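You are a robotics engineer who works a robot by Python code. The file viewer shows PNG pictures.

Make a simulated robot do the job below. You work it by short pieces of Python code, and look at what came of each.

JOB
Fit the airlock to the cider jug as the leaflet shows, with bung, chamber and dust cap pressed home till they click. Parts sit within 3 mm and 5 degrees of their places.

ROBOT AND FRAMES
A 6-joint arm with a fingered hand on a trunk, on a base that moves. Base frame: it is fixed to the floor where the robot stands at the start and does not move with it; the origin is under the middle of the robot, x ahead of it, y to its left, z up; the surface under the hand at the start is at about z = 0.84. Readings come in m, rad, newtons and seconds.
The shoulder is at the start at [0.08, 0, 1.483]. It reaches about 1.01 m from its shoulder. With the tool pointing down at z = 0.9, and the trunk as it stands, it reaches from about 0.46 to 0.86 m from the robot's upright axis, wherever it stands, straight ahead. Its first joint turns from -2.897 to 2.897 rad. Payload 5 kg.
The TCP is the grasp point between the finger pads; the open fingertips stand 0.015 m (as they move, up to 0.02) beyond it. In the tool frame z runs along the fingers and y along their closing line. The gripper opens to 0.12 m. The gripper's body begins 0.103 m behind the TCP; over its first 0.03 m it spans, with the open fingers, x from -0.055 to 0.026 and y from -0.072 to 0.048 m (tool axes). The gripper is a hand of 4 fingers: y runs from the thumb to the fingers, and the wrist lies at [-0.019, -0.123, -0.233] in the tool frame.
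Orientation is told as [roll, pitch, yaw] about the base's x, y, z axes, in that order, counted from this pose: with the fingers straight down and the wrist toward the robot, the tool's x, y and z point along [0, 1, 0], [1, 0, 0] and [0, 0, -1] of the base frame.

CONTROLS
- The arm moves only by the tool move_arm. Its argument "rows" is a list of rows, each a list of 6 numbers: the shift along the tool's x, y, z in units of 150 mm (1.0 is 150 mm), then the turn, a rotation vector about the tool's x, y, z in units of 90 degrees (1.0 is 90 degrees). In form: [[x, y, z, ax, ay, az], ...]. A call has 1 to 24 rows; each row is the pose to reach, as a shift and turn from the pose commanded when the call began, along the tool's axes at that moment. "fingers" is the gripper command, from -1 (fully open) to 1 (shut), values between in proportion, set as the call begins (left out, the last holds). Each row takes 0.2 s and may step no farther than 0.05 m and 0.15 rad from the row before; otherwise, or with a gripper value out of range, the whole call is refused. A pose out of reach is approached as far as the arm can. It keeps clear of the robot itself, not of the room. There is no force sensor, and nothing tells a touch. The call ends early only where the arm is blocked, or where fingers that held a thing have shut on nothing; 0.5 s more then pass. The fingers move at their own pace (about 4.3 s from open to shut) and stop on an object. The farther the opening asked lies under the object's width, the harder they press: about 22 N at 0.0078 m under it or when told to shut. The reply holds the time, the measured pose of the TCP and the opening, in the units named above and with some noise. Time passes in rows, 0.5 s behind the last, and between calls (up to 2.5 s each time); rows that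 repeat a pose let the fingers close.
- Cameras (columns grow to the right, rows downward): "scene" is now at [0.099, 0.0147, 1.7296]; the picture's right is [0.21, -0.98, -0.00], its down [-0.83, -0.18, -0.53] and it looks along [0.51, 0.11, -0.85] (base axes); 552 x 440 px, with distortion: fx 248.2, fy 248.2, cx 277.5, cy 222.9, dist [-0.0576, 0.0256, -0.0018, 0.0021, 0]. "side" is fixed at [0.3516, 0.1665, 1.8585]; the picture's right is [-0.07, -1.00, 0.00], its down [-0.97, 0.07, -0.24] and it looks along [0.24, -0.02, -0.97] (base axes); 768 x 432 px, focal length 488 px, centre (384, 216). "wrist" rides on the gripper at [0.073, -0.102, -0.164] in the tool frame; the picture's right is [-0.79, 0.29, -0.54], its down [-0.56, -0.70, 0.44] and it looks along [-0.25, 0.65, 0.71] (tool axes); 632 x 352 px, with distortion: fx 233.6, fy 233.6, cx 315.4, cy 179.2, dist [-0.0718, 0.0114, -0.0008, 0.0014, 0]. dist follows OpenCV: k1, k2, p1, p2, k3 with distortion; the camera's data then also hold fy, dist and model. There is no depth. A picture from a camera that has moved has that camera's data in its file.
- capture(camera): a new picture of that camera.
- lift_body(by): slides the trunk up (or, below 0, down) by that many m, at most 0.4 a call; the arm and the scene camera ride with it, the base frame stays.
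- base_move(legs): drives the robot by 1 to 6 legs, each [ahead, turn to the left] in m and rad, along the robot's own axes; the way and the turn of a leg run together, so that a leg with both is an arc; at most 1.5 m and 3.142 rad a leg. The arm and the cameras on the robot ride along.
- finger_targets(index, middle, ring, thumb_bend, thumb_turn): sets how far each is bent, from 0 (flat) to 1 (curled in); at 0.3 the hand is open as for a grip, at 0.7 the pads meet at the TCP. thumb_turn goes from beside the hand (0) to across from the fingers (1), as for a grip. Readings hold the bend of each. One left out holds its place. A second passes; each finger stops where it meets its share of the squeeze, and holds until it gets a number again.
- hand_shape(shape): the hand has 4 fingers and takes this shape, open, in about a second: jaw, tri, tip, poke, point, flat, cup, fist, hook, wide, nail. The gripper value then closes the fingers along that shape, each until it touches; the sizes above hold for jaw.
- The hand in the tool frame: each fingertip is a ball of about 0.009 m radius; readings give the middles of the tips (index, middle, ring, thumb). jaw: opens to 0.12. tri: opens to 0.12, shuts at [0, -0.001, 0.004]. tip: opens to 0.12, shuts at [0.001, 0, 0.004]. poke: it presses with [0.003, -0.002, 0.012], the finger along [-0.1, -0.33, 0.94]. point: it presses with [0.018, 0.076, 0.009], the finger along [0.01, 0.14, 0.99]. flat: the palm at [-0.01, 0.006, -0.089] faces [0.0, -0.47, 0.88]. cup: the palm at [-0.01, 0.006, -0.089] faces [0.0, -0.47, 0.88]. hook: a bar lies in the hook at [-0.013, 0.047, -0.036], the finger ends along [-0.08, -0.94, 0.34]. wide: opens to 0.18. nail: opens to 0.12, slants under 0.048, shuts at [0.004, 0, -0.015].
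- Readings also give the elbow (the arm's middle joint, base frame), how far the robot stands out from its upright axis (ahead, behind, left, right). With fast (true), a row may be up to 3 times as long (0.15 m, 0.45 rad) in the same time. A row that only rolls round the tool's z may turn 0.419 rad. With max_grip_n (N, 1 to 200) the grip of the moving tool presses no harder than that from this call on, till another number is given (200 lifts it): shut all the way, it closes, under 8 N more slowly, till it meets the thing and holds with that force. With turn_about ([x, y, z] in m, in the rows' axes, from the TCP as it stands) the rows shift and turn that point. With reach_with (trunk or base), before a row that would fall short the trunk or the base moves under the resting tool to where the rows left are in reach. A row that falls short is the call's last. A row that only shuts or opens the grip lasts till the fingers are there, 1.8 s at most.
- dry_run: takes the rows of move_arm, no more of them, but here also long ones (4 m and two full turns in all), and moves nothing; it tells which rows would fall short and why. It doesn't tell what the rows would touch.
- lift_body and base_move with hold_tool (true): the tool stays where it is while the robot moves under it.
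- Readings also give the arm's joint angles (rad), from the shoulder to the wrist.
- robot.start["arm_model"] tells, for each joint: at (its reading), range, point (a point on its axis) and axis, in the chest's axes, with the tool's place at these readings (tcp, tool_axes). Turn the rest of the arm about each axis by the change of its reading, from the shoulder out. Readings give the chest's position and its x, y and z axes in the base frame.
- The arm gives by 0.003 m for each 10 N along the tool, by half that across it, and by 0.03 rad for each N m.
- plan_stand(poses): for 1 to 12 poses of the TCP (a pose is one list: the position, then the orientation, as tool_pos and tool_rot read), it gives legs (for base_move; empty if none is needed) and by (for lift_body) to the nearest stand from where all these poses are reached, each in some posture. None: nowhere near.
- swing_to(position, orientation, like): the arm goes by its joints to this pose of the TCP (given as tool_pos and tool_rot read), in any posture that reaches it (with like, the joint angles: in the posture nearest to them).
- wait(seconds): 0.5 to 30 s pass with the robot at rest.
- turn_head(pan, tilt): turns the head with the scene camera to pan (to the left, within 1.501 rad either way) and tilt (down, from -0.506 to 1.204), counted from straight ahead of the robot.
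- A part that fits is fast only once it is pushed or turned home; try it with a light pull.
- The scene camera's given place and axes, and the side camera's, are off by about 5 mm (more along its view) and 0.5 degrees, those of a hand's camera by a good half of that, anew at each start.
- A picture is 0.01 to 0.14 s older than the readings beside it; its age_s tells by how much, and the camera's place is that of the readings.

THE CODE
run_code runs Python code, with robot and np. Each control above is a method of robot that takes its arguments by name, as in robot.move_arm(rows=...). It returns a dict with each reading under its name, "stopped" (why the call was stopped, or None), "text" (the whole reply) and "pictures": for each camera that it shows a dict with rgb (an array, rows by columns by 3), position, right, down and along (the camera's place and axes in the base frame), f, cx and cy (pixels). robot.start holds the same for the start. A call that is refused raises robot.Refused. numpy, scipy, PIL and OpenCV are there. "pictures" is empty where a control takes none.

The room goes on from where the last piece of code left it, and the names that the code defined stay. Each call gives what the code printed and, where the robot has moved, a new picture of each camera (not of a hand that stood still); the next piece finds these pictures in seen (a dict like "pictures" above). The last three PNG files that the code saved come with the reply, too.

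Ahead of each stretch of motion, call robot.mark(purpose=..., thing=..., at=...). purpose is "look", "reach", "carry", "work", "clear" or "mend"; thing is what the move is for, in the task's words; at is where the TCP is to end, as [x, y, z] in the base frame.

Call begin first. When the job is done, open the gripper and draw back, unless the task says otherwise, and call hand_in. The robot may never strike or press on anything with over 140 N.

Request:
begin()

```text
The code runs in /workdir/runs/start0.
clock: 0.0
tool_pos: [0.5877, -0.099, 1.1579]
tool_rot: [-0.001, 0.0, 0.002]
gripper_width: 0.1196
shape: jaw
bend: [0.3, 0.3, 0.3, 0.3, 0.97]
fingertips: [[0.0075, 0.0685, 0.004], [-0.0136, 0.0694, 0.0044], [-0.0362, 0.0689, 0.0005], [0.0002, -0.0687, 0.0017]]
joint angles: [0.3, 0.393, 0.0, 2.199, 0.194, -1.96, -0.168]
elbow: [0.2642, -0.0557, 1.1231]
trunk travel left (down, up): [-0.762, 0.078]
robot x, y, heading: [-0.001, -0.0009, -0.002]
stands out: [0.679, 0.296, 0.338, 0.338]
chest position: [0.0001, -0.0002, 1.4835]
chest axes: [[1.0, 0.0, -0.0001], [0.0, 1.0, 0.0], [0.0001, 0.0, 1.0]]
head pan, tilt: [0.211, 1.018]
at 0 s; pictures: scene, wrist, side
```

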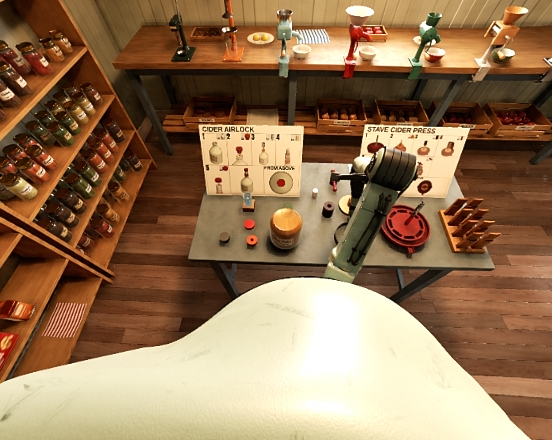

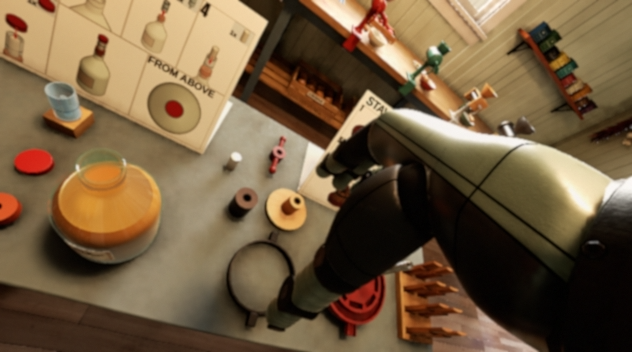

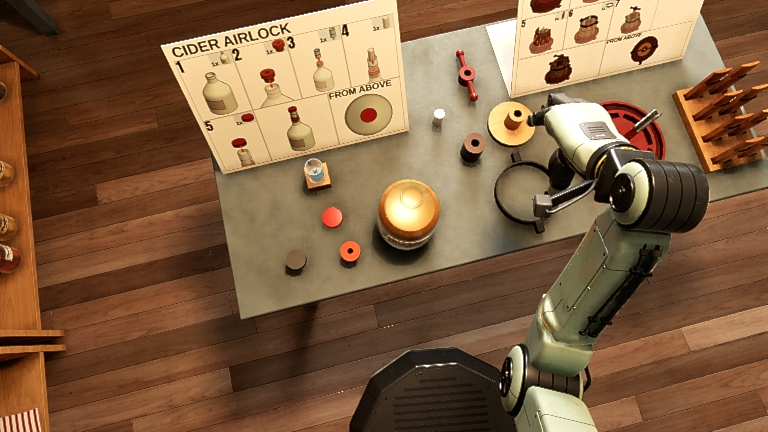

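```python
from PIL import Image
import cv2
print(robot.start.keys())
P=robot.start['pictures']
for k,v in P.items():
    print(k,{a:(b if a!='rgb' else b.shape) for a,b in v.items()})
def crop(p,box,s,name):
    im=Image.fromarray(p['rgb'] if isinstance(p,dict) else p).crop(box)
    im=im.resize((int(im.width*s),int(im.height*s)),Image.BICUBIC); im.save(name)
crop(P['side'],(150,0,420,180),5,'a.png')
crop(P['side'],(260,90,500,290),5,'b.png')
crop(P['wrist'],(0,0,320,270),4,'c.png')
print(robot.start['arm_model'])
```

```text
dict_keys(['stopped', 'text', 'clock', 'tool_pos', 'tool_rot', 'gripper_width', 'shape', 'bend', 'fingertips', 'joint angles', 'elbow', 'trunk travel left (down, up)', 'robot x, y, heading', 'stands out', 'chest position', 'chest axes', 'head pan, tilt', 'pictures', 'arm_model'])
scene {'position': array([0.099 , 0.0147, 1.7296]), 'right': array([ 2.093e-01, -9.779e-01, -1.000e-04]), 'down': array([-0.8317, -0.178 , -0.5259]), 'along': array([ 0.5142,  0.1101, -0.8505]), 'f': 248.2, 'cx': 277.5, 'cy': 222.9, 'fy': 248.2, 'dist': array([-0.0576,  0.0256, -0.0018,  0.0021,  0.    ]), 'model': 'radial', 'age_s': 0.041, 'rgb': (440, 552, 3)}
wrist {'position': array([ 0.4851, -0.0258,  1.3223]), 'right': array([ 0.2888, -0.789 ,  0.5423]), 'down': array([-0.7004, -0.5603, -0.4421]), 'along': array([ 0.6527, -0.2522, -0.7144]), 'f': 233.6, 'cx': 315.4, 'cy': 179.2, 'fy': 233.6, 'dist': array([-0.0718,  0.0114, -0.0008,  0.0014,  0.    ]), 'model': 'radial', 'age_s': 0.048, 'rgb': (352, 632, 3)}
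side {'position': array([0.3516, 0.1665, 1.8585]), 'right': array([-0.0715, -0.9974,  0.    ]), 'down': array([-0.9688,  0.0694, -0.2377]), 'along': array([ 0.2371, -0.017 , -0.9713]), 'f': 487.6, 'cx': 384.0, 'cy': 216.0, 'age_s': 0.064, 'rgb': (432, 768, 3)}
{'at': [0.2995, 0.392, 0.0, 2.19929, 0.19303, -1.96053, -0.16738], 'range': [[-2.86234, 2.86234], [-1.15192, 2.16421], [0.0, 0.0], [0.03491, 2.56563], [-2.86234, 2.86234], [-2.00713, 2.00713], [-3.00197, 3.00197]], 'point': [[0.0799, 0.0001, 0.1051], [0.0799, 0.0001, 0.0001], [0.1245, -0.0137, -0.1128], [0.2627, -0.0564, -0.3614], [0.3486, -0.0829, -0.2889], [0.464, -0.1186, -0.0919], [0.5062, -0.1186, -0.1478]], 'axis': [[0.0001, 0.0, -1.0], [-0.295, -0.9555, 0.0], [0.0, 0.0, 0.0], [-0.295, -0.9555, 0.0], [0.4996, -0.1543, 0.8524], [-0.1333, -0.986, -0.1003], [0.6019, -0.0002, -0.7986]], 'slides': [False, False, False, False, False, False, False], 'tcp': [0.587, -0.0991, -0.3249], 'tool_axes': [[0.0003, 1.0, 0.0], [1.0, -0.0003, 0.0001], [0.0001, 0.0, -1.0]]}
at 0 s; pictures: a.png, b.png, c.png
```

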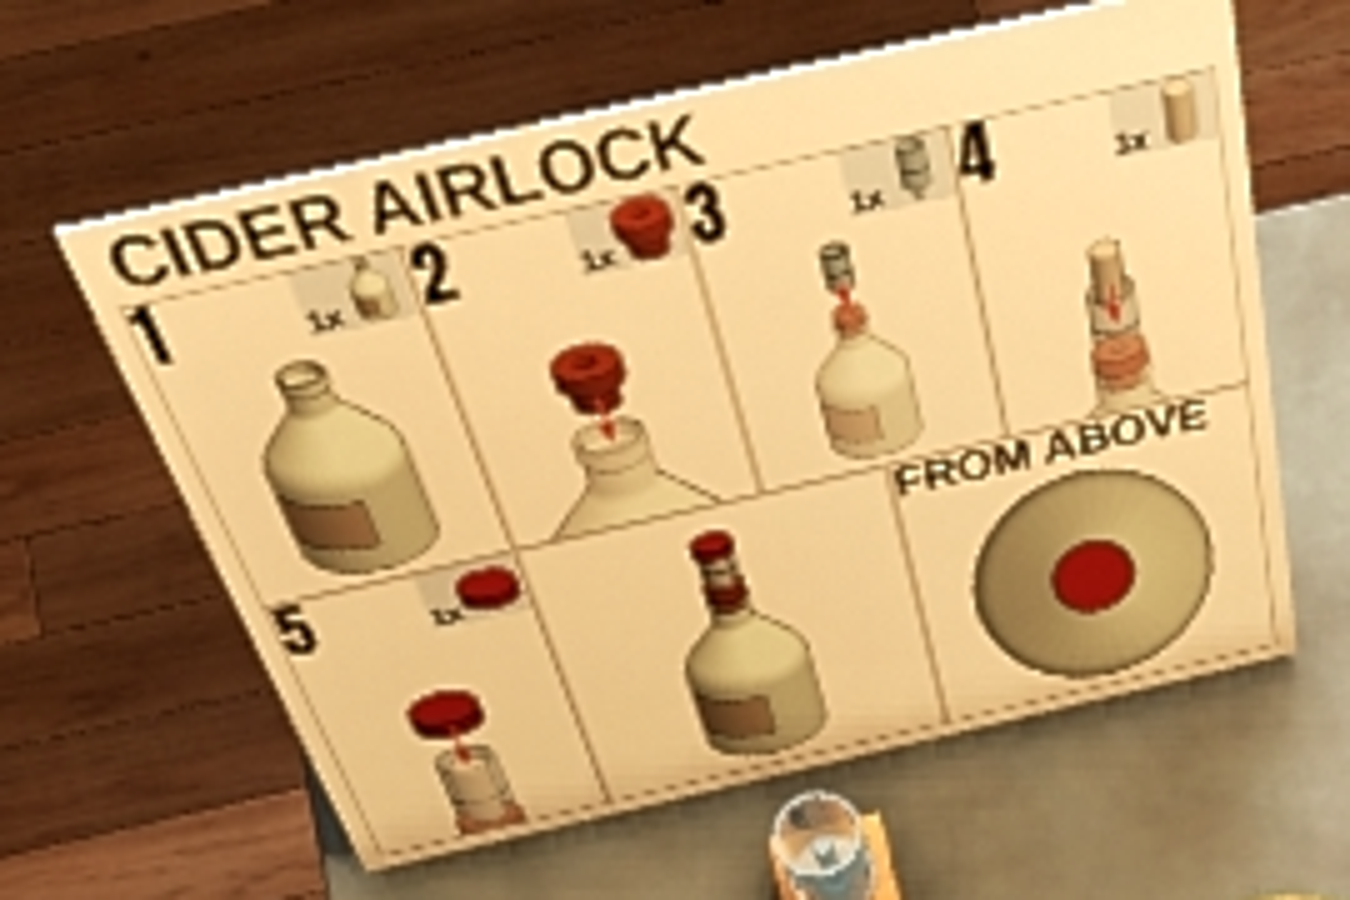

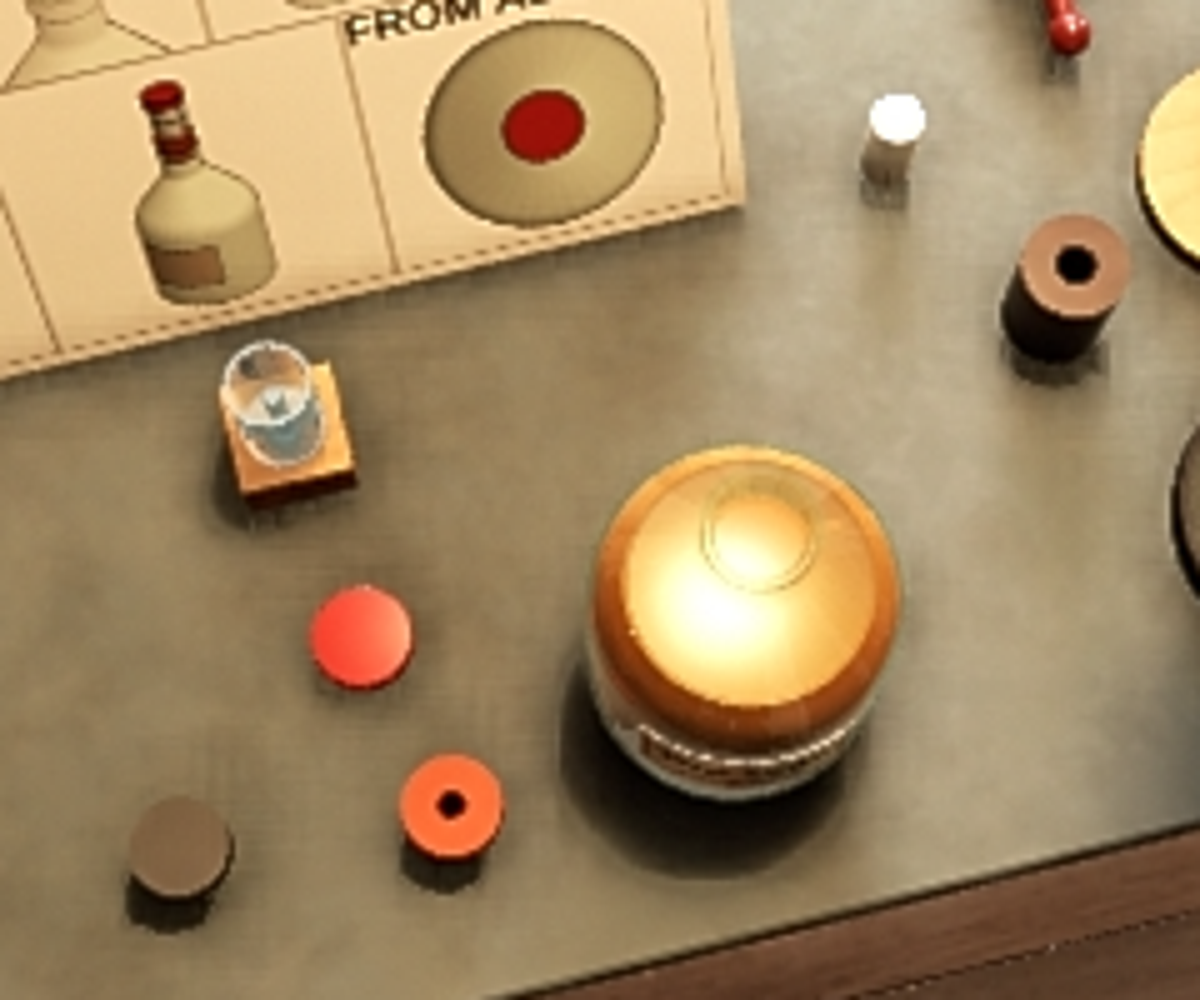

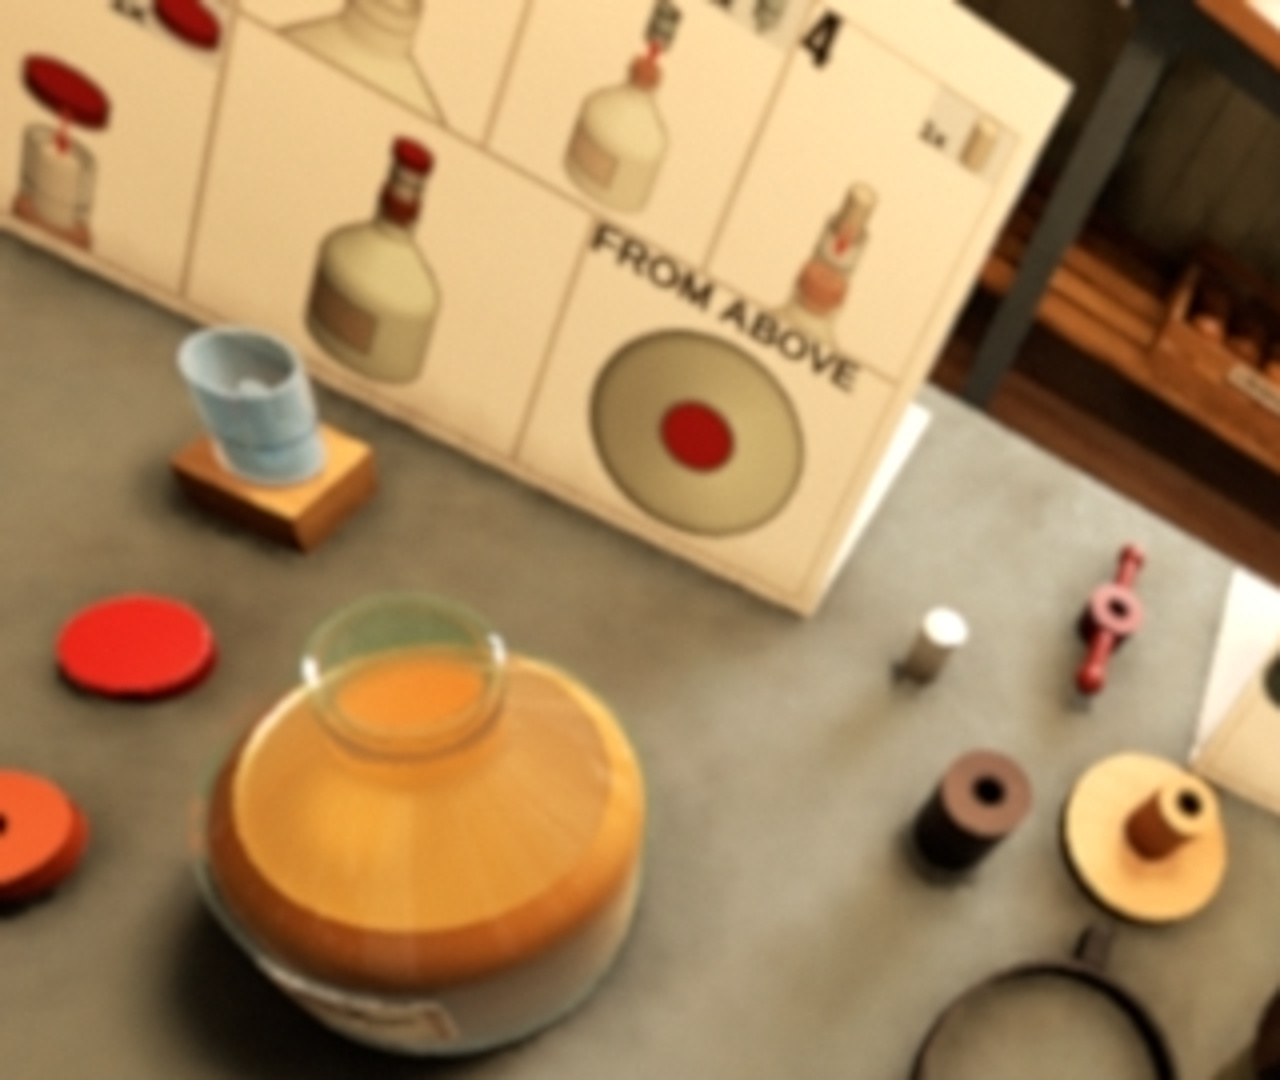

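```python
def cap(cam,n=8):
    acc=None
    for i in range(n):
        r=robot.capture(camera=cam); p=r['pictures'][cam]
        acc=p['rgb'].astype(float) if acc is None else acc+p['rgb']
    p=dict(p); p['f32']=acc/n; p['rgb']=np.clip(acc/n+.5,0,255).astype(np.uint8); p['r']={k:v for k,v in r.items() if k!='pictures'}
    return p
S0=cap('side');C0=cap('scene');W0=cap('wrist')
print(W0['r']['text'])
for p in (S0,C0,W0): print(p['position'],p['along'])
def crop(p,box,s,name,grid=0):
    im=Image.fromarray(p['rgb'] if isinstance(p,dict) else p).crop(box)
    im=im.resize((int(im.width*s),int(im.height*s)),Image.LANCZOS)
    if name: im.save(name)
    return im
crop(C0,(190,115,350,270),7,'a.png')
crop(S0,(275,145,375,285),9,'b.png')
crop(S0,(365,95,455,260),7,'c.png')
```

```text
taken
[0.3516 0.1665 1.8585] [ 0.2371 -0.017  -0.9713]
[0.099  0.0147 1.7296] [ 0.5142  0.1101 -0.8505]
[ 0.4851 -0.0258  1.3223] [ 0.6527 -0.2522 -0.7144]
at 0 s; pictures: a.png, b.png, c.png
```

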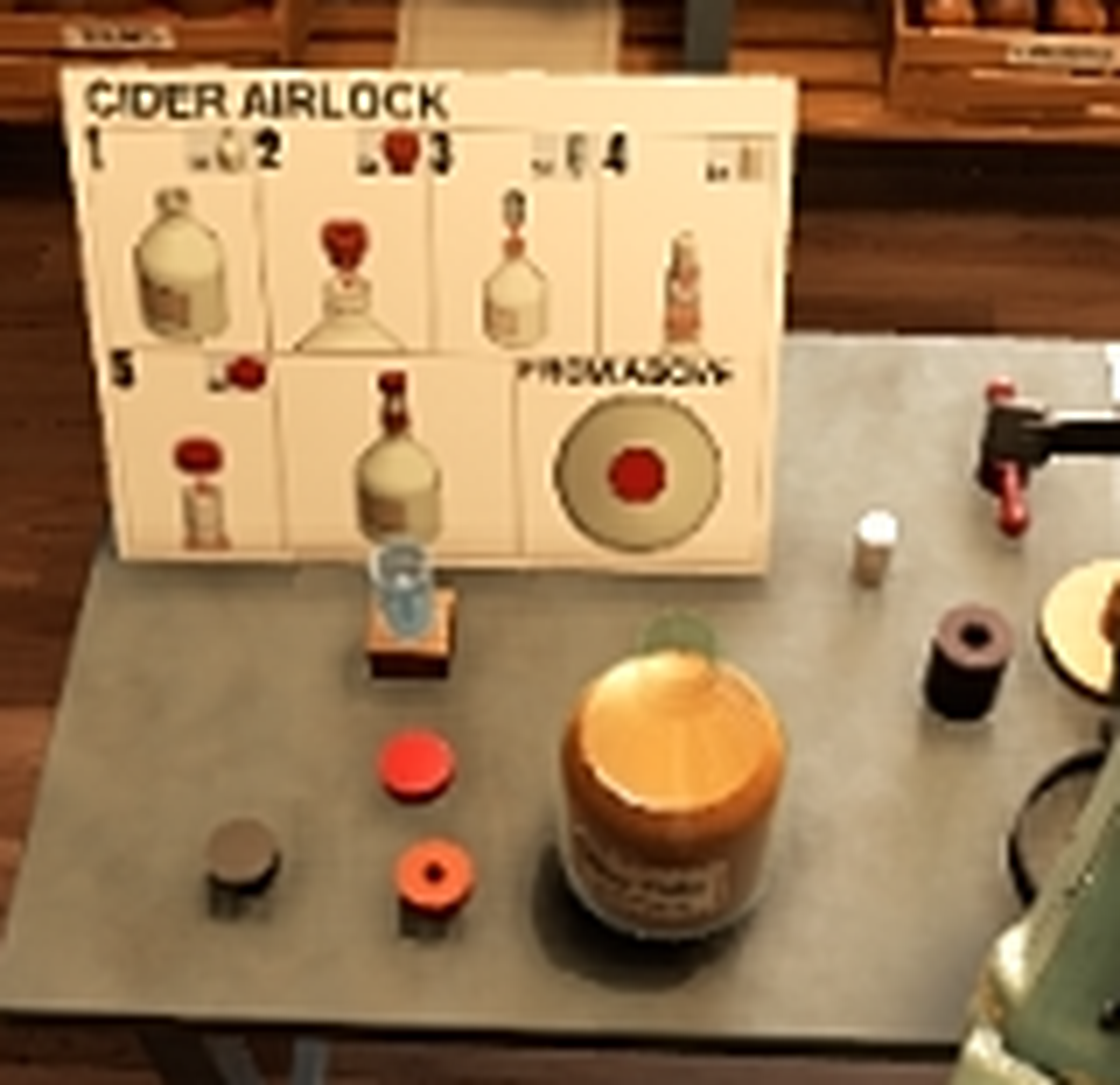

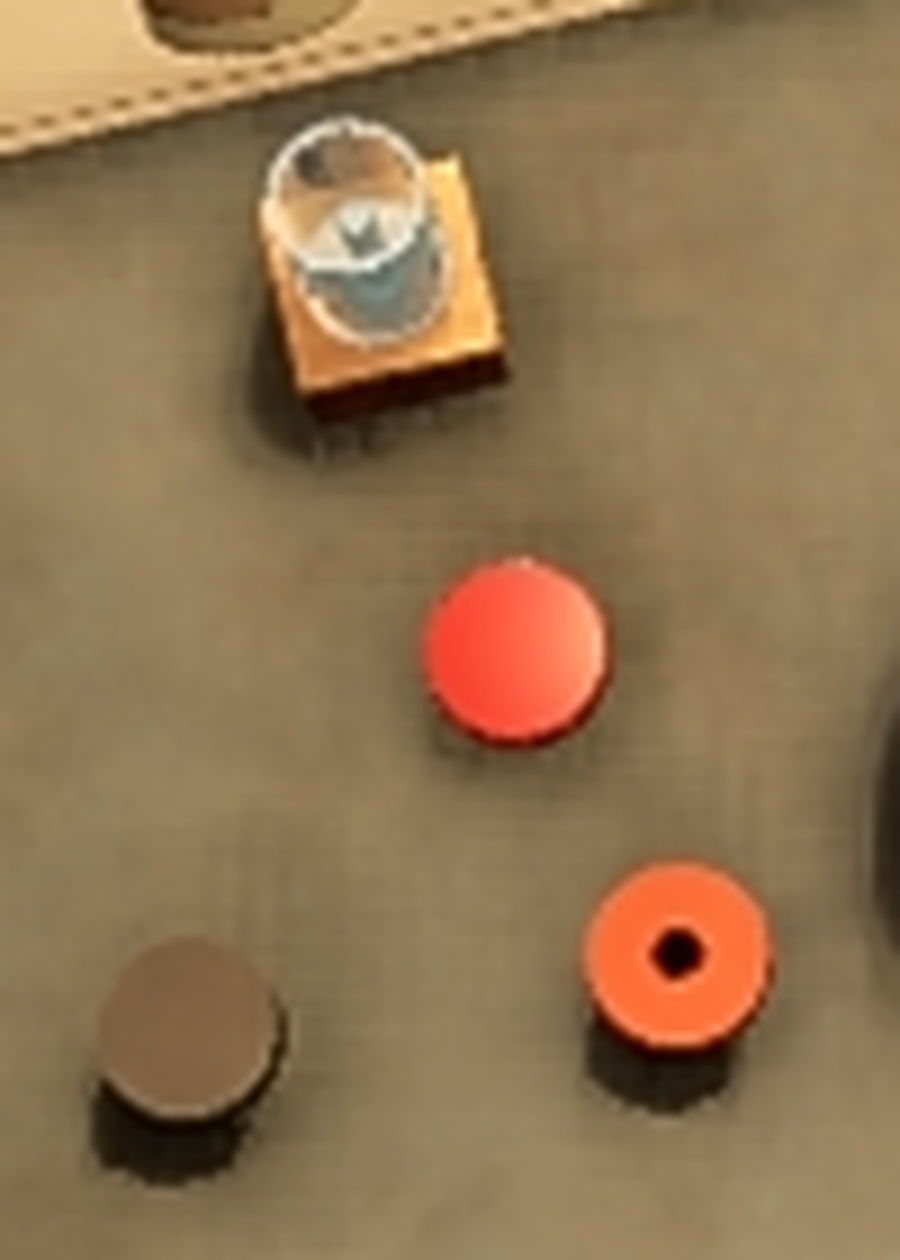

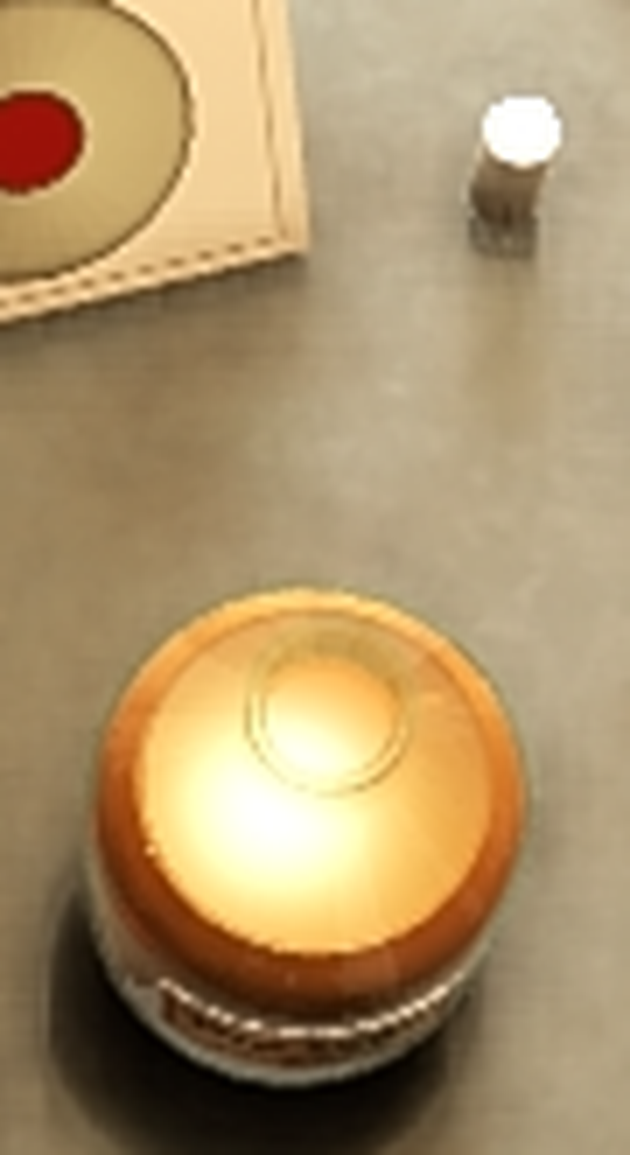

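```python
from scipy.spatial.transform import Rotation as Rot
from scipy.optimize import least_squares
def camR(p):
    R=np.array([p['right'],p['down'],p['along']]); u,s,vt=np.linalg.svd(R); return u@vt
def Kd(p):
    K=np.array([[p['f'],0,p['cx']],[0,p.get('fy',p['f']),p['cy']],[0,0,1.]]); d=np.array(p.get('dist',np.zeros(5)),float); return K,d
def proj(p,X):
    X=np.atleast_2d(np.array(X,float)); Y=(X-p['position'])@camR(p).T
    K,d=Kd(p); x=Y[:,0]/Y[:,2]; y=Y[:,1]/Y[:,2]; r2=x*x+y*y
    k=1+d[0]*r2+d[1]*r2*r2+d[4]*r2**3
    xd=x*k+2*d[2]*x*y+d[3]*(r2+2*x*x); yd=y*k+d[2]*(r2+2*y*y)+2*d[3]*x*y
    return np.stack([K[0,0]*xd+K[0,2],K[1,1]*yd+K[1,2]],1)
def ray(p,uv):
    K,d=Kd(p); uv=np.array(uv,float).reshape(-1,1,2)
    n=cv2.undistortPointsIter(uv,K,d,None,None,(3,50,1e-9)).reshape(-1,2)
    v=np.c_[n,np.ones(len(n))]@camR(p); v/=np.linalg.norm(v,axis=1)[:,None]
    return v[0] if len(v)==1 else v
def onz(p,uv,z):
    v=ray(p,uv); t=(z-p['position'][2])/v[...,2]; return p['position']+v*np.expand_dims(t,-1)
def tri(obs):
    A=np.zeros((3,3));b=np.zeros(3)
    for p,uv in obs:
        v=ray(p,uv);M=np.eye(3)-np.outer(v,v);A+=M;b+=M@p['position']
    X=np.linalg.solve(A,b)
    return X,[np.round(proj(p,X)[0]-uv,1) for p,uv in obs]
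np.set_printoptions(precision=4,suppress=True,linewidth=160)
crop(W0,(0,70,170,270),6,'a.png')
crop(W0,(190,120,330,260),8,'b.png')
crop(S0,(420,40,550,180),8,'c.png')
```

```text
at 0 s; pictures: a.png, b.png, c.png
```

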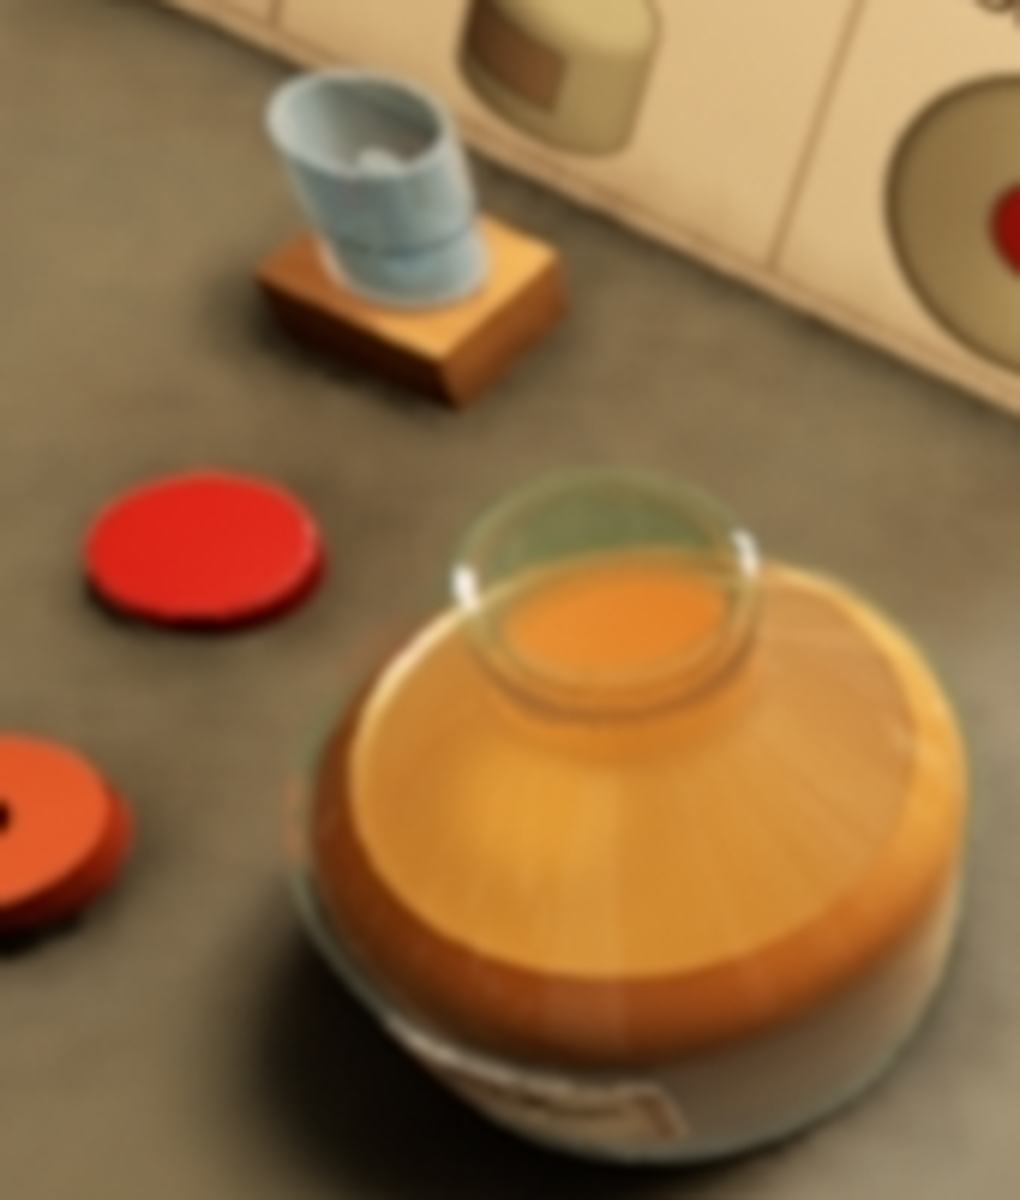

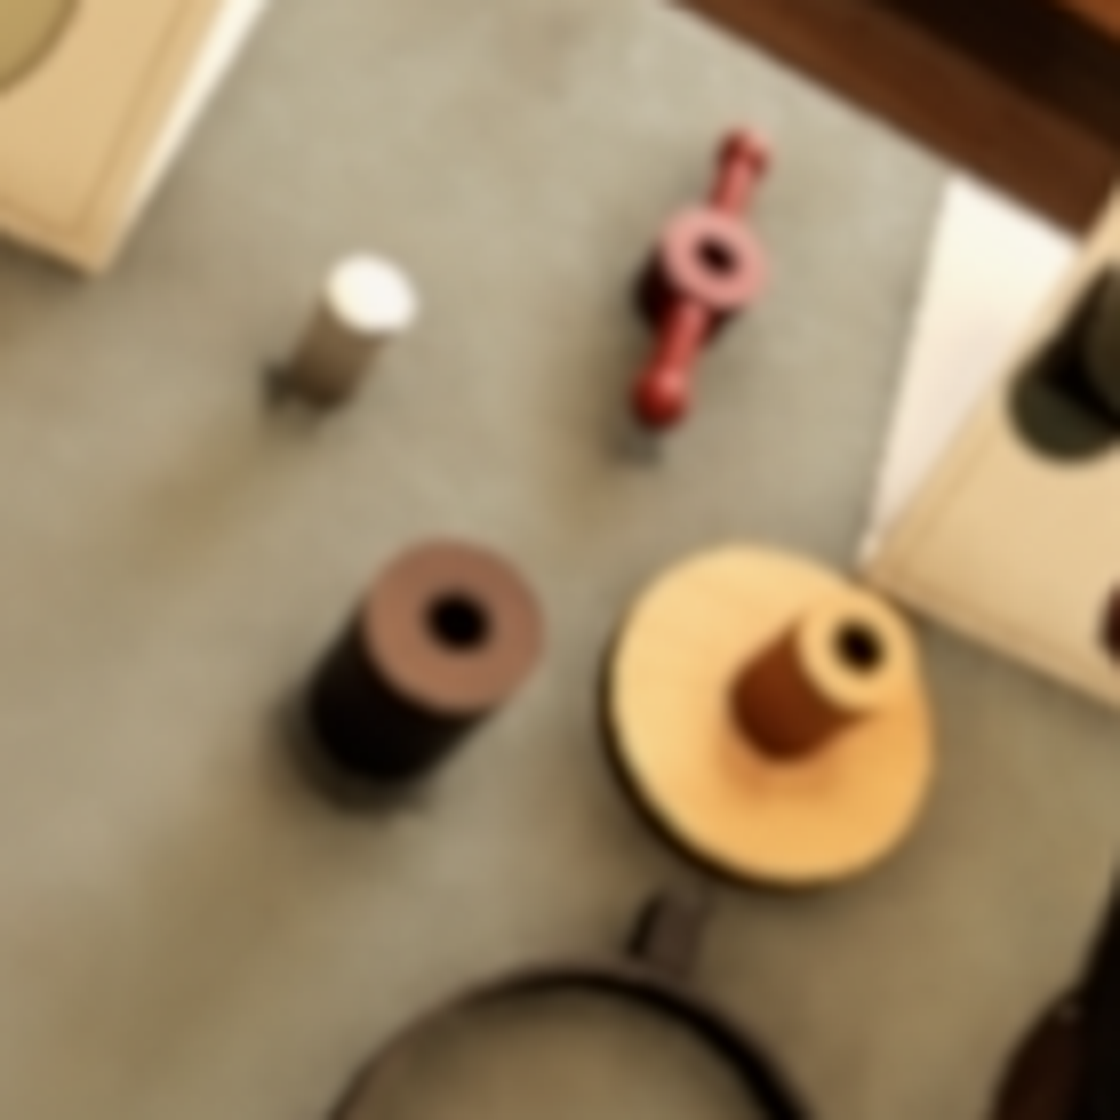

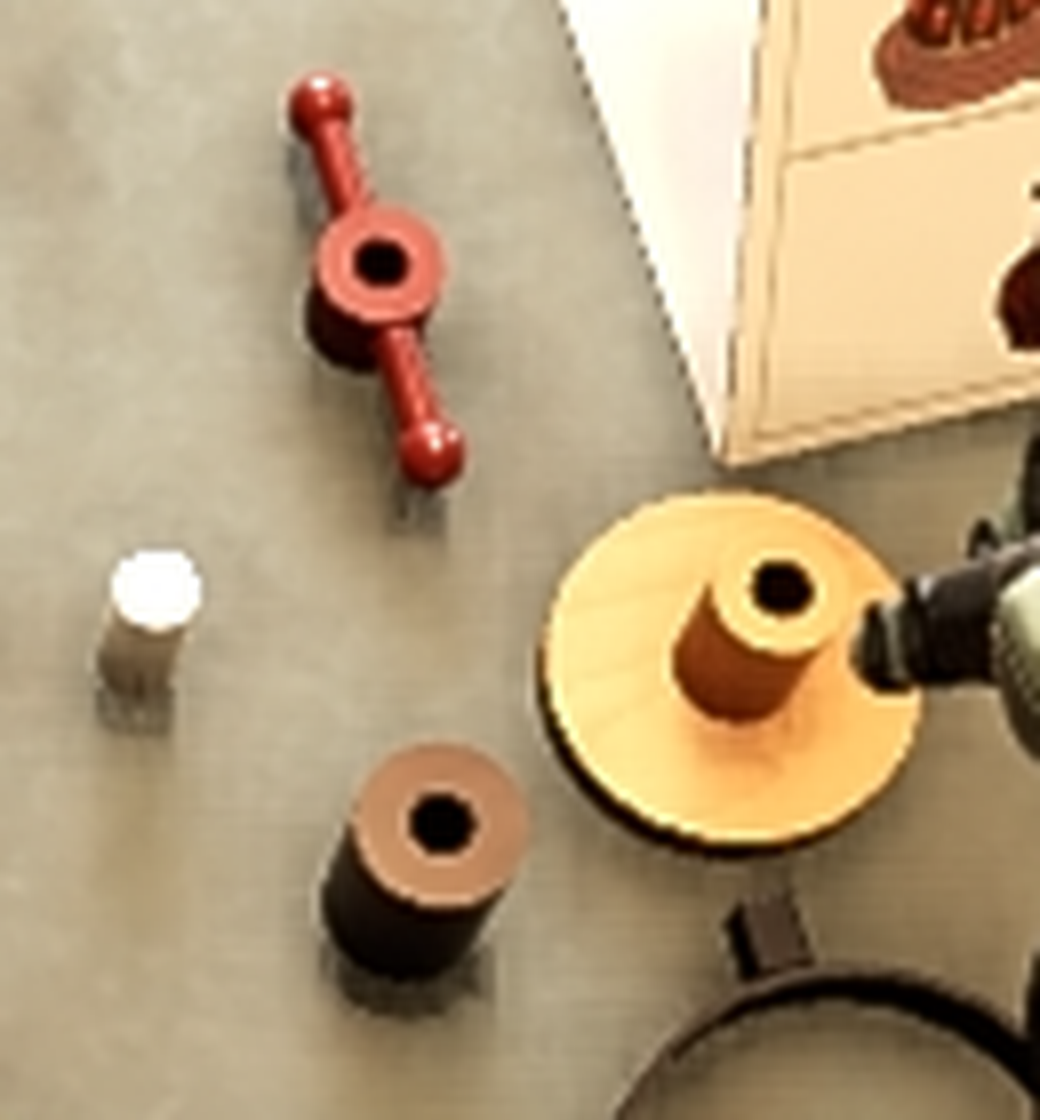

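```python
def cp(box,s): return lambda x,y: np.array([box[0]+x/s,box[1]+y/s])
c=cp((190,115),7); s1=cp((275,145),9); s2=cp((365,95),7); s3=cp((420,40),8); w1=cp((0,70),6); w2=cp((190,120),8)
F={
'bung':[(C0,c(434,873)),(S0,s1(678,953))],
'cap':[(C0,c(415,761)),(S0,s1(515,650)),(W0,w1(203,542))],
'solid':[(C0,c(242,851)),(S0,s1(187,1028))],
'chamtop':[(C0,c(401,563)),(S0,s1(346,195)),(W0,w1(360,125))],
'blockFR':[(C0,c(447,655)),(S0,s1(503,346)),(W0,w1(440,360))],
'blockFL':[(C0,c(368,650)),(S0,s1(300,392)),(W0,w1(253,275))],
'blockBR':[(C0,c(457,591)),(S0,s1(458,155)),(W0,w1(560,250))],
'blockFRb':[(C0,c(448,679)),(S0,s1(511,380)),(W0,w1(460,408))],
'float':[(C0,c(877,527)),(S0,s3(156,589)),(W0,w2(371,293))],
'spacer':[(C0,c(975,636)),(S0,s3(441,824)),(W0,w2(457,622))],
'plate':[(S0,s3(781,587)),(W0,w2(858,648))],
'nut':[(S0,s3(381,263)),(W0,w2(714,257))],
'leafR':[(C0,c(767,576)),(S0,s2(308,254)),(W0,w2(97,277))],
'leaf2L':[(S0,s3(724,468)),(W0,w2(858,572))],
'mouth':[(S0,s2(330,710)),(W0,w1(607,590))],
}
for k,o in F.items(): print(k,*tri(o))
```

```text
bung [0.532  0.2191 0.8435] [array([-1.6,  0.4]), array([ 2.7, -1.6])]
cap [0.5965 0.2504 0.8619] [array([-2.5, -0.7]), array([3.6, 1.4]), array([ 4.4, -0.1])]
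solid [0.5235 0.3341 0.8406] [array([-1.8,  0.4]), array([ 3. , -1.9])]
chamtop [0.6856 0.277  0.9313] [array([-2.6, -0.7]), array([3.7, 1.7]), array([4.7, 0.4])]
blockFR [0.6665 0.2491 0.874 ] [array([-2.5, -0.8]), array([3.4, 1.6]), array([4.1, 0.5])]
blockFL [0.6585 0.2962 0.8753] [array([-2.5, -0.6]), array([3.7, 1.5]), array([4.4, 0.1])]
blockBR [0.7145 0.2569 0.8746] [array([-2.8, -0.9]), array([3.7, 1.5]), array([3.9, 1.1])]
blockFRb [0.6672 0.2504 0.8471] [array([-2.4, -0.8]), array([3.1, 1.3]), array([3.5, 0.8])]
float [0.8132 0.0071 0.8746] [array([-2.2,  0.2]), array([ 2. , -0.1]), array([2.4, 0.4])]
spacer [ 0.7385 -0.062   0.8774] [array([-2.2,  0.4]), array([ 2. , -0.2]), array([2.6, 0. ])]
plate [ 0.8031 -0.1614  0.8723] [array([ 0.7, -0.2]), array([-0.6, -0.2])]
nut [ 0.9217 -0.0668  0.849 ] [array([-0.,  0.]), array([0., 0.])]
leafR [0.7928 0.0724 0.8345] [array([-2.5, -0.1]), array([2.6, 0.3]), array([2.7, 0.5])]
leaf2L [ 0.863  -0.1653  0.825 ] [array([ 0.4, -0.2]), array([-0.4, -0.1])]
mouth [0.581  0.1008 1.0392] [array([-0. ,  1.2]), array([ 1.7, -1.5])]
at 0 s; pictures: none, as the robot has not moved
```

```python
print(W0['r'])
R0=np.array([[0,1,0],[1,0,0],[0,0,-1.]]).T
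def Rt(rpy): return Rot.from_euler('xyz',rpy).as_matrix()@R0
def rpy_of(R): return Rot.from_matrix(R@R0.T).as_euler('xyz')
AM=robot.start['arm_model']
def fk(q,chest=np.array([0,0,1.4835])):
    T=np.eye(4); pts=[]
    for i in range(7):
        pts.append((T@np.r_[AM['point'][i],1])[:3]+chest)
        a=np.array(AM['axis'][i]); 
        if np.linalg.norm(a)<.5: continue
        R=Rot.from_rotvec(a/np.linalg.norm(a)*(q[i]-AM['at'][i])).as_matrix(); p=np.array(AM['point'][i])
        M=np.eye(4);M[:3,:3]=R;M[:3,3]=p-R@p; T=T@M
    return (T@np.r_[AM['tcp'],1])[:3]+chest, T[:3,:3]@np.array(AM['tool_axes']).T, pts
def ik(pos,R,q0=None,cz=1.4835):
    q0=np.array(AM['at'] if q0 is None else q0)
    def f(q):
        p,Rr,_=fk(q,np.array([0,0,cz])); return np.r_[p-pos,0.3*Rot.from_matrix(Rr@R.T).as_rotvec(),q[2]]
    s=least_squares(f,q0); return s.x,s.cost
for nm,pos in [('bung',(0.53,0.22,0.87)),('bungup',(0.53,0.22,1.12)),('cap',(0.597,0.25,0.855)),('cham',(0.686,0.277,0.91)),('chamup',(0.686,0.277,1.15)),('float',(0.813,0.007,0.87)),('floatup',(0.75,0.03,1.15)),('jug',(0.58,0.10,1.05)),('jughi',(0.58,0.10,1.19))]:
    for yaw in (0,12,26,45):
        q,cst=ik(np.array(pos),Rt([0,0,np.radians(yaw)]))
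        print(nm,yaw,np.round(q,2),round(cst,6),np.round(fk(q)[2][3],2))
```

```text
{'stopped': None, 'text': 'taken', 'taken': ''}
bung 0 [-0.55  0.01  0.    1.75 -0.34 -1.21  0.58] 0.0 [0.12 0.02 1.08]
bung 12 [-0.48 -0.01  0.    1.77 -0.18 -1.14  0.3 ] 0.0 [0.11 0.02 1.08]
bung 26 [-0.4  -0.    0.    1.77  0.03 -1.12 -0.06] 0.0 [0.11 0.01 1.08]
bung 45 [-0.31  0.04 -0.    1.72  0.3  -1.18 -0.51] 0.0 [0.13 0.02 1.08]
bungup 0 [-0.55  0.28  0.    2.22 -0.34 -1.91  0.34] 0.0 [0.21 0.08 1.1 ]
bungup 12 [-0.48  0.27  0.    2.24 -0.17 -1.88  0.17] 0.0 [0.21 0.07 1.1 ]
bungup 26 [-0.4   0.27  0.    2.24  0.03 -1.86 -0.03] 0.0 [0.21 0.06 1.1 ]
bungup 45 [-0.31  0.3   0.    2.19  0.3  -1.89 -0.3 ] 0.0 [0.23 0.05 1.11]
cap 0 [-0.53  0.19  0.    1.49 -0.34 -1.12  0.59] 0.0 [0.18 0.06 1.09]
cap 12 [-0.47  0.17  0.    1.51 -0.18 -1.06  0.3 ] 0.0 [0.18 0.05 1.09]
cap 26 [-0.41  0.18 -0.    1.5   0.03 -1.03 -0.06] 0.0 [0.18 0.04 1.09]
cap 45 [-0.32  0.22  0.    1.45  0.31 -1.09 -0.52] 0.0 [0.2  0.04 1.09]
cham 0 [-0.49  0.43 -0.    1.29 -0.31 -1.15  0.53] 0.0 [0.26 0.1  1.13]
cham 12 [-0.44  0.42 -0.    1.31 -0.16 -1.1   0.26] 0.0 [0.26 0.09 1.13]
cham 26 [-0.39  0.42 -0.    1.3   0.05 -1.08 -0.07] 0.0 [0.27 0.08 1.13]
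cham 45 [-0.32  0.47 -0.    1.23  0.3  -1.12 -0.52] 0.0 [0.29 0.07 1.14]
chamup 0 [-0.49  0.64  0.    1.69 -0.29 -1.73  0.36] 0.0 [0.32 0.13 1.18]
chamup 12 [-0.44  0.63 -0.    1.71 -0.14 -1.7   0.17] 0.0 [0.32 0.12 1.18]
chamup 26 [-0.39  0.63 -0.    1.7   0.04 -1.68 -0.05] 0.0 [0.33 0.1  1.18]
chamup 45 [-0.32  0.66  0.    1.63  0.28 -1.7  -0.35] 0.0 [0.35 0.09 1.19]
float 0 [ 0.02  0.65  0.    0.8   0.02 -0.8  -0.03] 0.0 [ 0.36 -0.01  1.18]
float 12 [ 0.06  0.69 -0.    0.73  0.23 -0.8  -0.38] 0.0 [ 0.37 -0.02  1.19]
float 26 [ 0.1   0.78  0.    0.56  0.45 -0.82 -0.78] 0.0 [ 0.39 -0.03  1.22]
float 45 [ 0.14  0.95  0.    0.21  0.69 -0.84 -1.31] 9.3e-05 [ 0.43 -0.05  1.28]
floatup 0 [-0.02  0.64  0.    1.69 -0.01 -1.68  0.01] 0.0 [0.35 0.01 1.18]
floatup 12 [ 0.03  0.65 -0.    1.66  0.14 -1.68 -0.17] 0.0 [ 0.36 -0.01  1.18]
floatup 26 [ 0.07  0.68  0.    1.6   0.31 -1.69 -0.4 ] 0.0 [ 0.37 -0.02  1.19]
floatup 45 [ 0.12  0.75 -0.    1.46  0.5  -1.75 -0.7 ] 0.0 [ 0.38 -0.04  1.21]
jug 0 [-0.21  0.16  0.    2.13 -0.13 -1.65  0.16] 0.0 [0.18 0.02 1.09]
jug 12 [-0.14  0.17  0.    2.12  0.04 -1.64 -0.05] 0.0 [0.19 0.02 1.09]
jug 26 [-0.07  0.19  0.    2.09  0.23 -1.67 -0.29] 0.0 [0.2  0.01 1.09]
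jug 45 [ 0.    0.25 -0.    2.    0.45 -1.75 -0.59] 0.0 [ 0.22 -0.    1.1 ]
jughi 0 [-0.21  0.44 -0.    2.27 -0.14 -2.07  0.1 ] 0.0 [0.28 0.04 1.13]
jughi 12 [-0.14  0.44 -0.    2.26  0.05 -2.06 -0.03] 0.0 [0.29 0.03 1.13]
jughi 26 [-0.07  0.46  0.    2.23  0.26 -2.06 -0.19] 0.0 [0.29 0.02 1.14]
jughi 45 [ 0.    0.5  -0.    2.14  0.51 -2.09 -0.41] 0.0 [ 0.31 -0.    1.14]
at 0 s; pictures: none, as the robot has not moved
```

```python
CMD={'p':np.array([0.587,-0.0991,1.1586]),'R':Rt([0,0,0])}
LOG=[]
def fv(w): return float(np.clip(1-2*w/0.12,-1,1))
def mkrows(poses):
    rows=[]
    for p,R in poses:
        rows.append(list(CMD['R'].T@(np.array(p)-CMD['p'])/0.15)+list(Rot.from_matrix(CMD['R'].T@R).as_rotvec()/(np.pi/2)))
    return [[float(x) for x in r] for r in rows]
def path(wps,R1=None,step=0.03,n=None,ease=True):
    # smooth curve (Bezier-like corner rounding) through CMD -> wps
    pts=[CMD['p']]+[np.array(w,float) for w in wps]
    for it in range(4):
        if len(pts)<3: break
        q=[pts[0]]
        for i in range(len(pts)-1):
            a,b=pts[i],pts[i+1]
            if i>0: q.append(.75*a+.25*b)
            if i<len(pts)-2: q.append(.25*a+.75*b)
        q.append(pts[-1]); pts=q
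    pts=np.array(pts); s=np.r_[0,np.cumsum(np.linalg.norm(np.diff(pts,axis=0),axis=1))]
    R1=CMD['R'] if R1 is None else R1
    rv=Rot.from_matrix(CMD['R'].T@R1).as_rotvec()
    if n is None: n=int(max(1,np.ceil(max(s[-1]/step,np.linalg.norm(rv)/0.08))))
    t=np.arange(1,n+1)/n
    if ease and n>3: t=.5*t+.5*(t*t*(3-2*t))
    return [(np.array([np.interp(u*s[-1],s,pts[:,k]) for k in range(3)]),CMD['R']@Rot.from_rotvec(rv*u).as_matrix()) for u in t]
def show(r):
    print('t',r['clock'],'stopped',r['stopped'],'pos',r['tool_pos'],'rot',r['tool_rot'],'w',r['gripper_width'])
    print('  cmd',CMD['p'],rpy_of(CMD['R']),'err mm',np.round((np.array(r['tool_pos'])-CMD['p'])*1000,1))
    print('  tips',r['fingertips'],'bend',r['bend'],'chest',r['chest position'],'q',r['joint angles'])
def run(poses,**kw):
    r=robot.move_arm(rows=mkrows(poses),**kw)
    CMD['p'],CMD['R']=np.array(poses[-1][0]),poses[-1][1]
    LOG.append((dict(CMD),r)); show(r)
    if r['stopped']: print(r['text'])
    return r
def hold(n=1): return [(CMD['p'].copy(),CMD['R'].copy())]*n
def Y(d): return Rt([0,0,np.radians(d)])
V={}
W0['r']=robot.start; V['w0']=W0
def snap(name,r,n=8):
    p=cap('wrist',n); p['r']={k:v for k,v in r.items() if k!='pictures'}; p['cmd']=dict(CMD); V[name]=p
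    print('  cam in cmd tool',CMD['R'].T@(p['position']-CMD['p']),'in read tool',Rt(r['tool_rot']).T@(p['position']-r['tool_pos']))
    return p
robot.mark(purpose='reach',thing='bung',at=[0.53,0.22,0.87])
r=robot.hand_shape(shape='tri'); show(r)
r=run(path([(0.575,0.03,1.125)],Y(8)),fingers=fv(0.08))
print(r['text'])
snap('w1',r)
```

```text
t 0.9 stopped None pos [0.5876, -0.099, 1.1579] rot [-0.001, 0.0, 0.002] w 0.1185
  cmd [ 0.587  -0.0991  1.1586] [0. 0. 0.] err mm [ 0.6  0.1 -0.7]
  tips [[0.0118, 0.0681, 0.0035], [-0.0115, 0.0689, 0.0047], [-0.0332, -0.008, -0.0626], [0.0003, -0.0701, 0.0013]] bend [0.31, 0.3, 0.94, 0.3, 0.97] chest [-0.0, -0.0002, 1.4835] q [0.3, 0.391, 0.0, 2.199, 0.192, -1.96, -0.168]
t 2.4 stopped None pos [0.5761, 0.0302, 1.1253] rot [-0.007, 0.003, 0.138] w 0.0787
  cmd [0.575 0.03  1.125] [0.     0.     0.1396] err mm [1.1 0.2 0.3]
  tips [[0.0111, 0.048, 0.005], [-0.0125, 0.0496, 0.0056], [-0.0328, -0.0086, -0.066], [0.0, -0.0497, 0.0039]] bend [0.44, 0.43, 0.95, 0.44, 0.99] chest [-0.0001, -0.0, 1.4835] q [0.014, 0.283, 0.0, 2.244, 0.089, -1.888, -0.098]
clock: 2.4
tool_pos: [0.5761, 0.0302, 1.1253]
tool_rot: [-0.007, 0.003, 0.138]
gripper_width: 0.0787
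shape: tri
bend: [0.44, 0.43, 0.95, 0.44, 0.99]
fingertips: [[0.0111, 0.048, 0.005], [-0.0125, 0.0496, 0.0056], [-0.0328, -0.0086, -0.066], [0.0, -0.0497, 0.0039]]
joint angles: [0.014, 0.283, 0.0, 2.244, 0.089, -1.888, -0.098]
elbow: [0.229, -0.0037, 1.1039]
joints allow a turn about the tool's z of: [0.873, -0.698]
trunk travel left (down, up): [-0.762, 0.078]
robot x, y, heading: [-0.001, -0.0009, -0.002]
stands out: [0.665, 0.296, 0.338, 0.338]
chest position: [-0.0001, -0.0, 1.4835]
chest axes: [[1.0, -0.0001, 0.0], [0.0001, 1.0, -0.0001], [0.0, 0.0001, 1.0]]
head pan, tilt: [0.211, 1.018]
  cam in cmd tool [ 0.0723 -0.099  -0.1635] in read tool [ 0.0709 -0.1007 -0.1634]
at 2 s; pictures: scene, wrist, side
```

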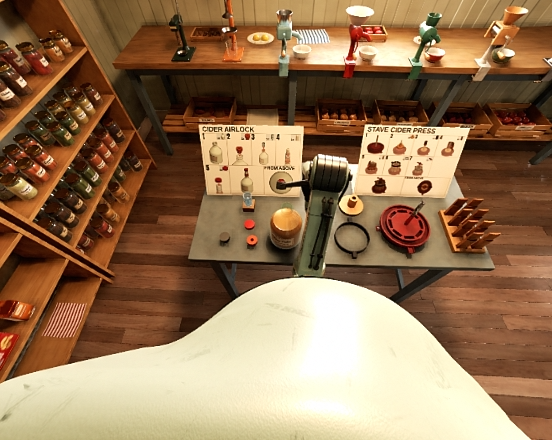

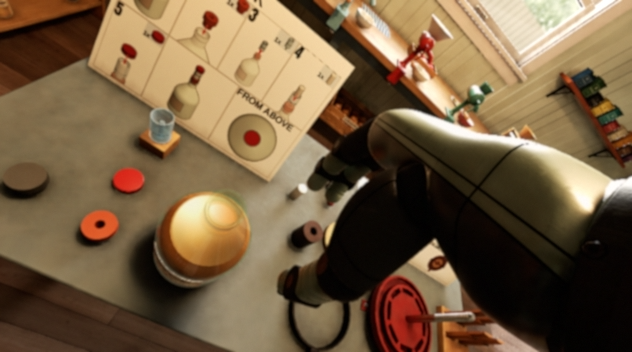

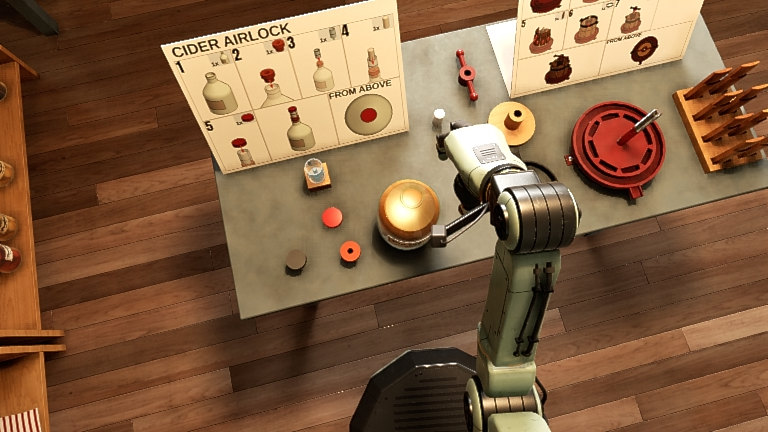

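```python
def rel(p,r):
    Rr=Rt(r['tool_rot']); return Rr.T@(p['position']-r['tool_pos']), camR(p)@Rr
print(rel(W0,robot.start))
print(r['pictures'].keys())
if 'wrist' in r['pictures']: print(rel(r['pictures']['wrist'],r), r['pictures']['wrist']['position'])
print(rel(V['w1'],r),V['w1']['position'])
print(rel(seen['wrist'],r),seen['wrist']['position'])
w=cap('wrist'); print(w['position'],np.abs(w['f32']-V['w1']['f32']).mean())
g=lambda a: cv2.cvtColor(a.astype(np.float32),cv2.COLOR_RGB2GRAY)[:300,:270]
print(cv2.phaseCorrelate(g(w['f32']),g(V['w1']['f32'])))
if 'wrist' in r['pictures']: print(cv2.phaseCorrelate(g(w['f32']),g(r['pictures']['wrist']['rgb'])))
crop(w,(60,90,320,300),5,'a.png')
```

```text
(array([ 0.0732, -0.1025, -0.1645]), array([[-0.7901,  0.2872, -0.5415],
       [-0.5585, -0.7015,  0.4427],
       [-0.2528,  0.6522,  0.7147]]))
dict_keys([])
(array([ 0.0709, -0.1007, -0.1634]), array([[-0.7895,  0.2872, -0.5424],
       [-0.5591, -0.7011,  0.4426],
       [-0.2532,  0.6527,  0.7141]])) [0.4669 0.0878 1.2885]
(array([ 0.0709, -0.1007, -0.1634]), array([[-0.7895,  0.2872, -0.5424],
       [-0.5591, -0.7011,  0.4426],
       [-0.2532,  0.6527,  0.7141]])) [0.4669 0.0878 1.2885]
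[0.4669 0.0878 1.2885] 0.7232527884661488
((0.0070207513674915845, -0.007519162913638411), 0.9999722855650348)
at 2 s; pictures: a.png
```

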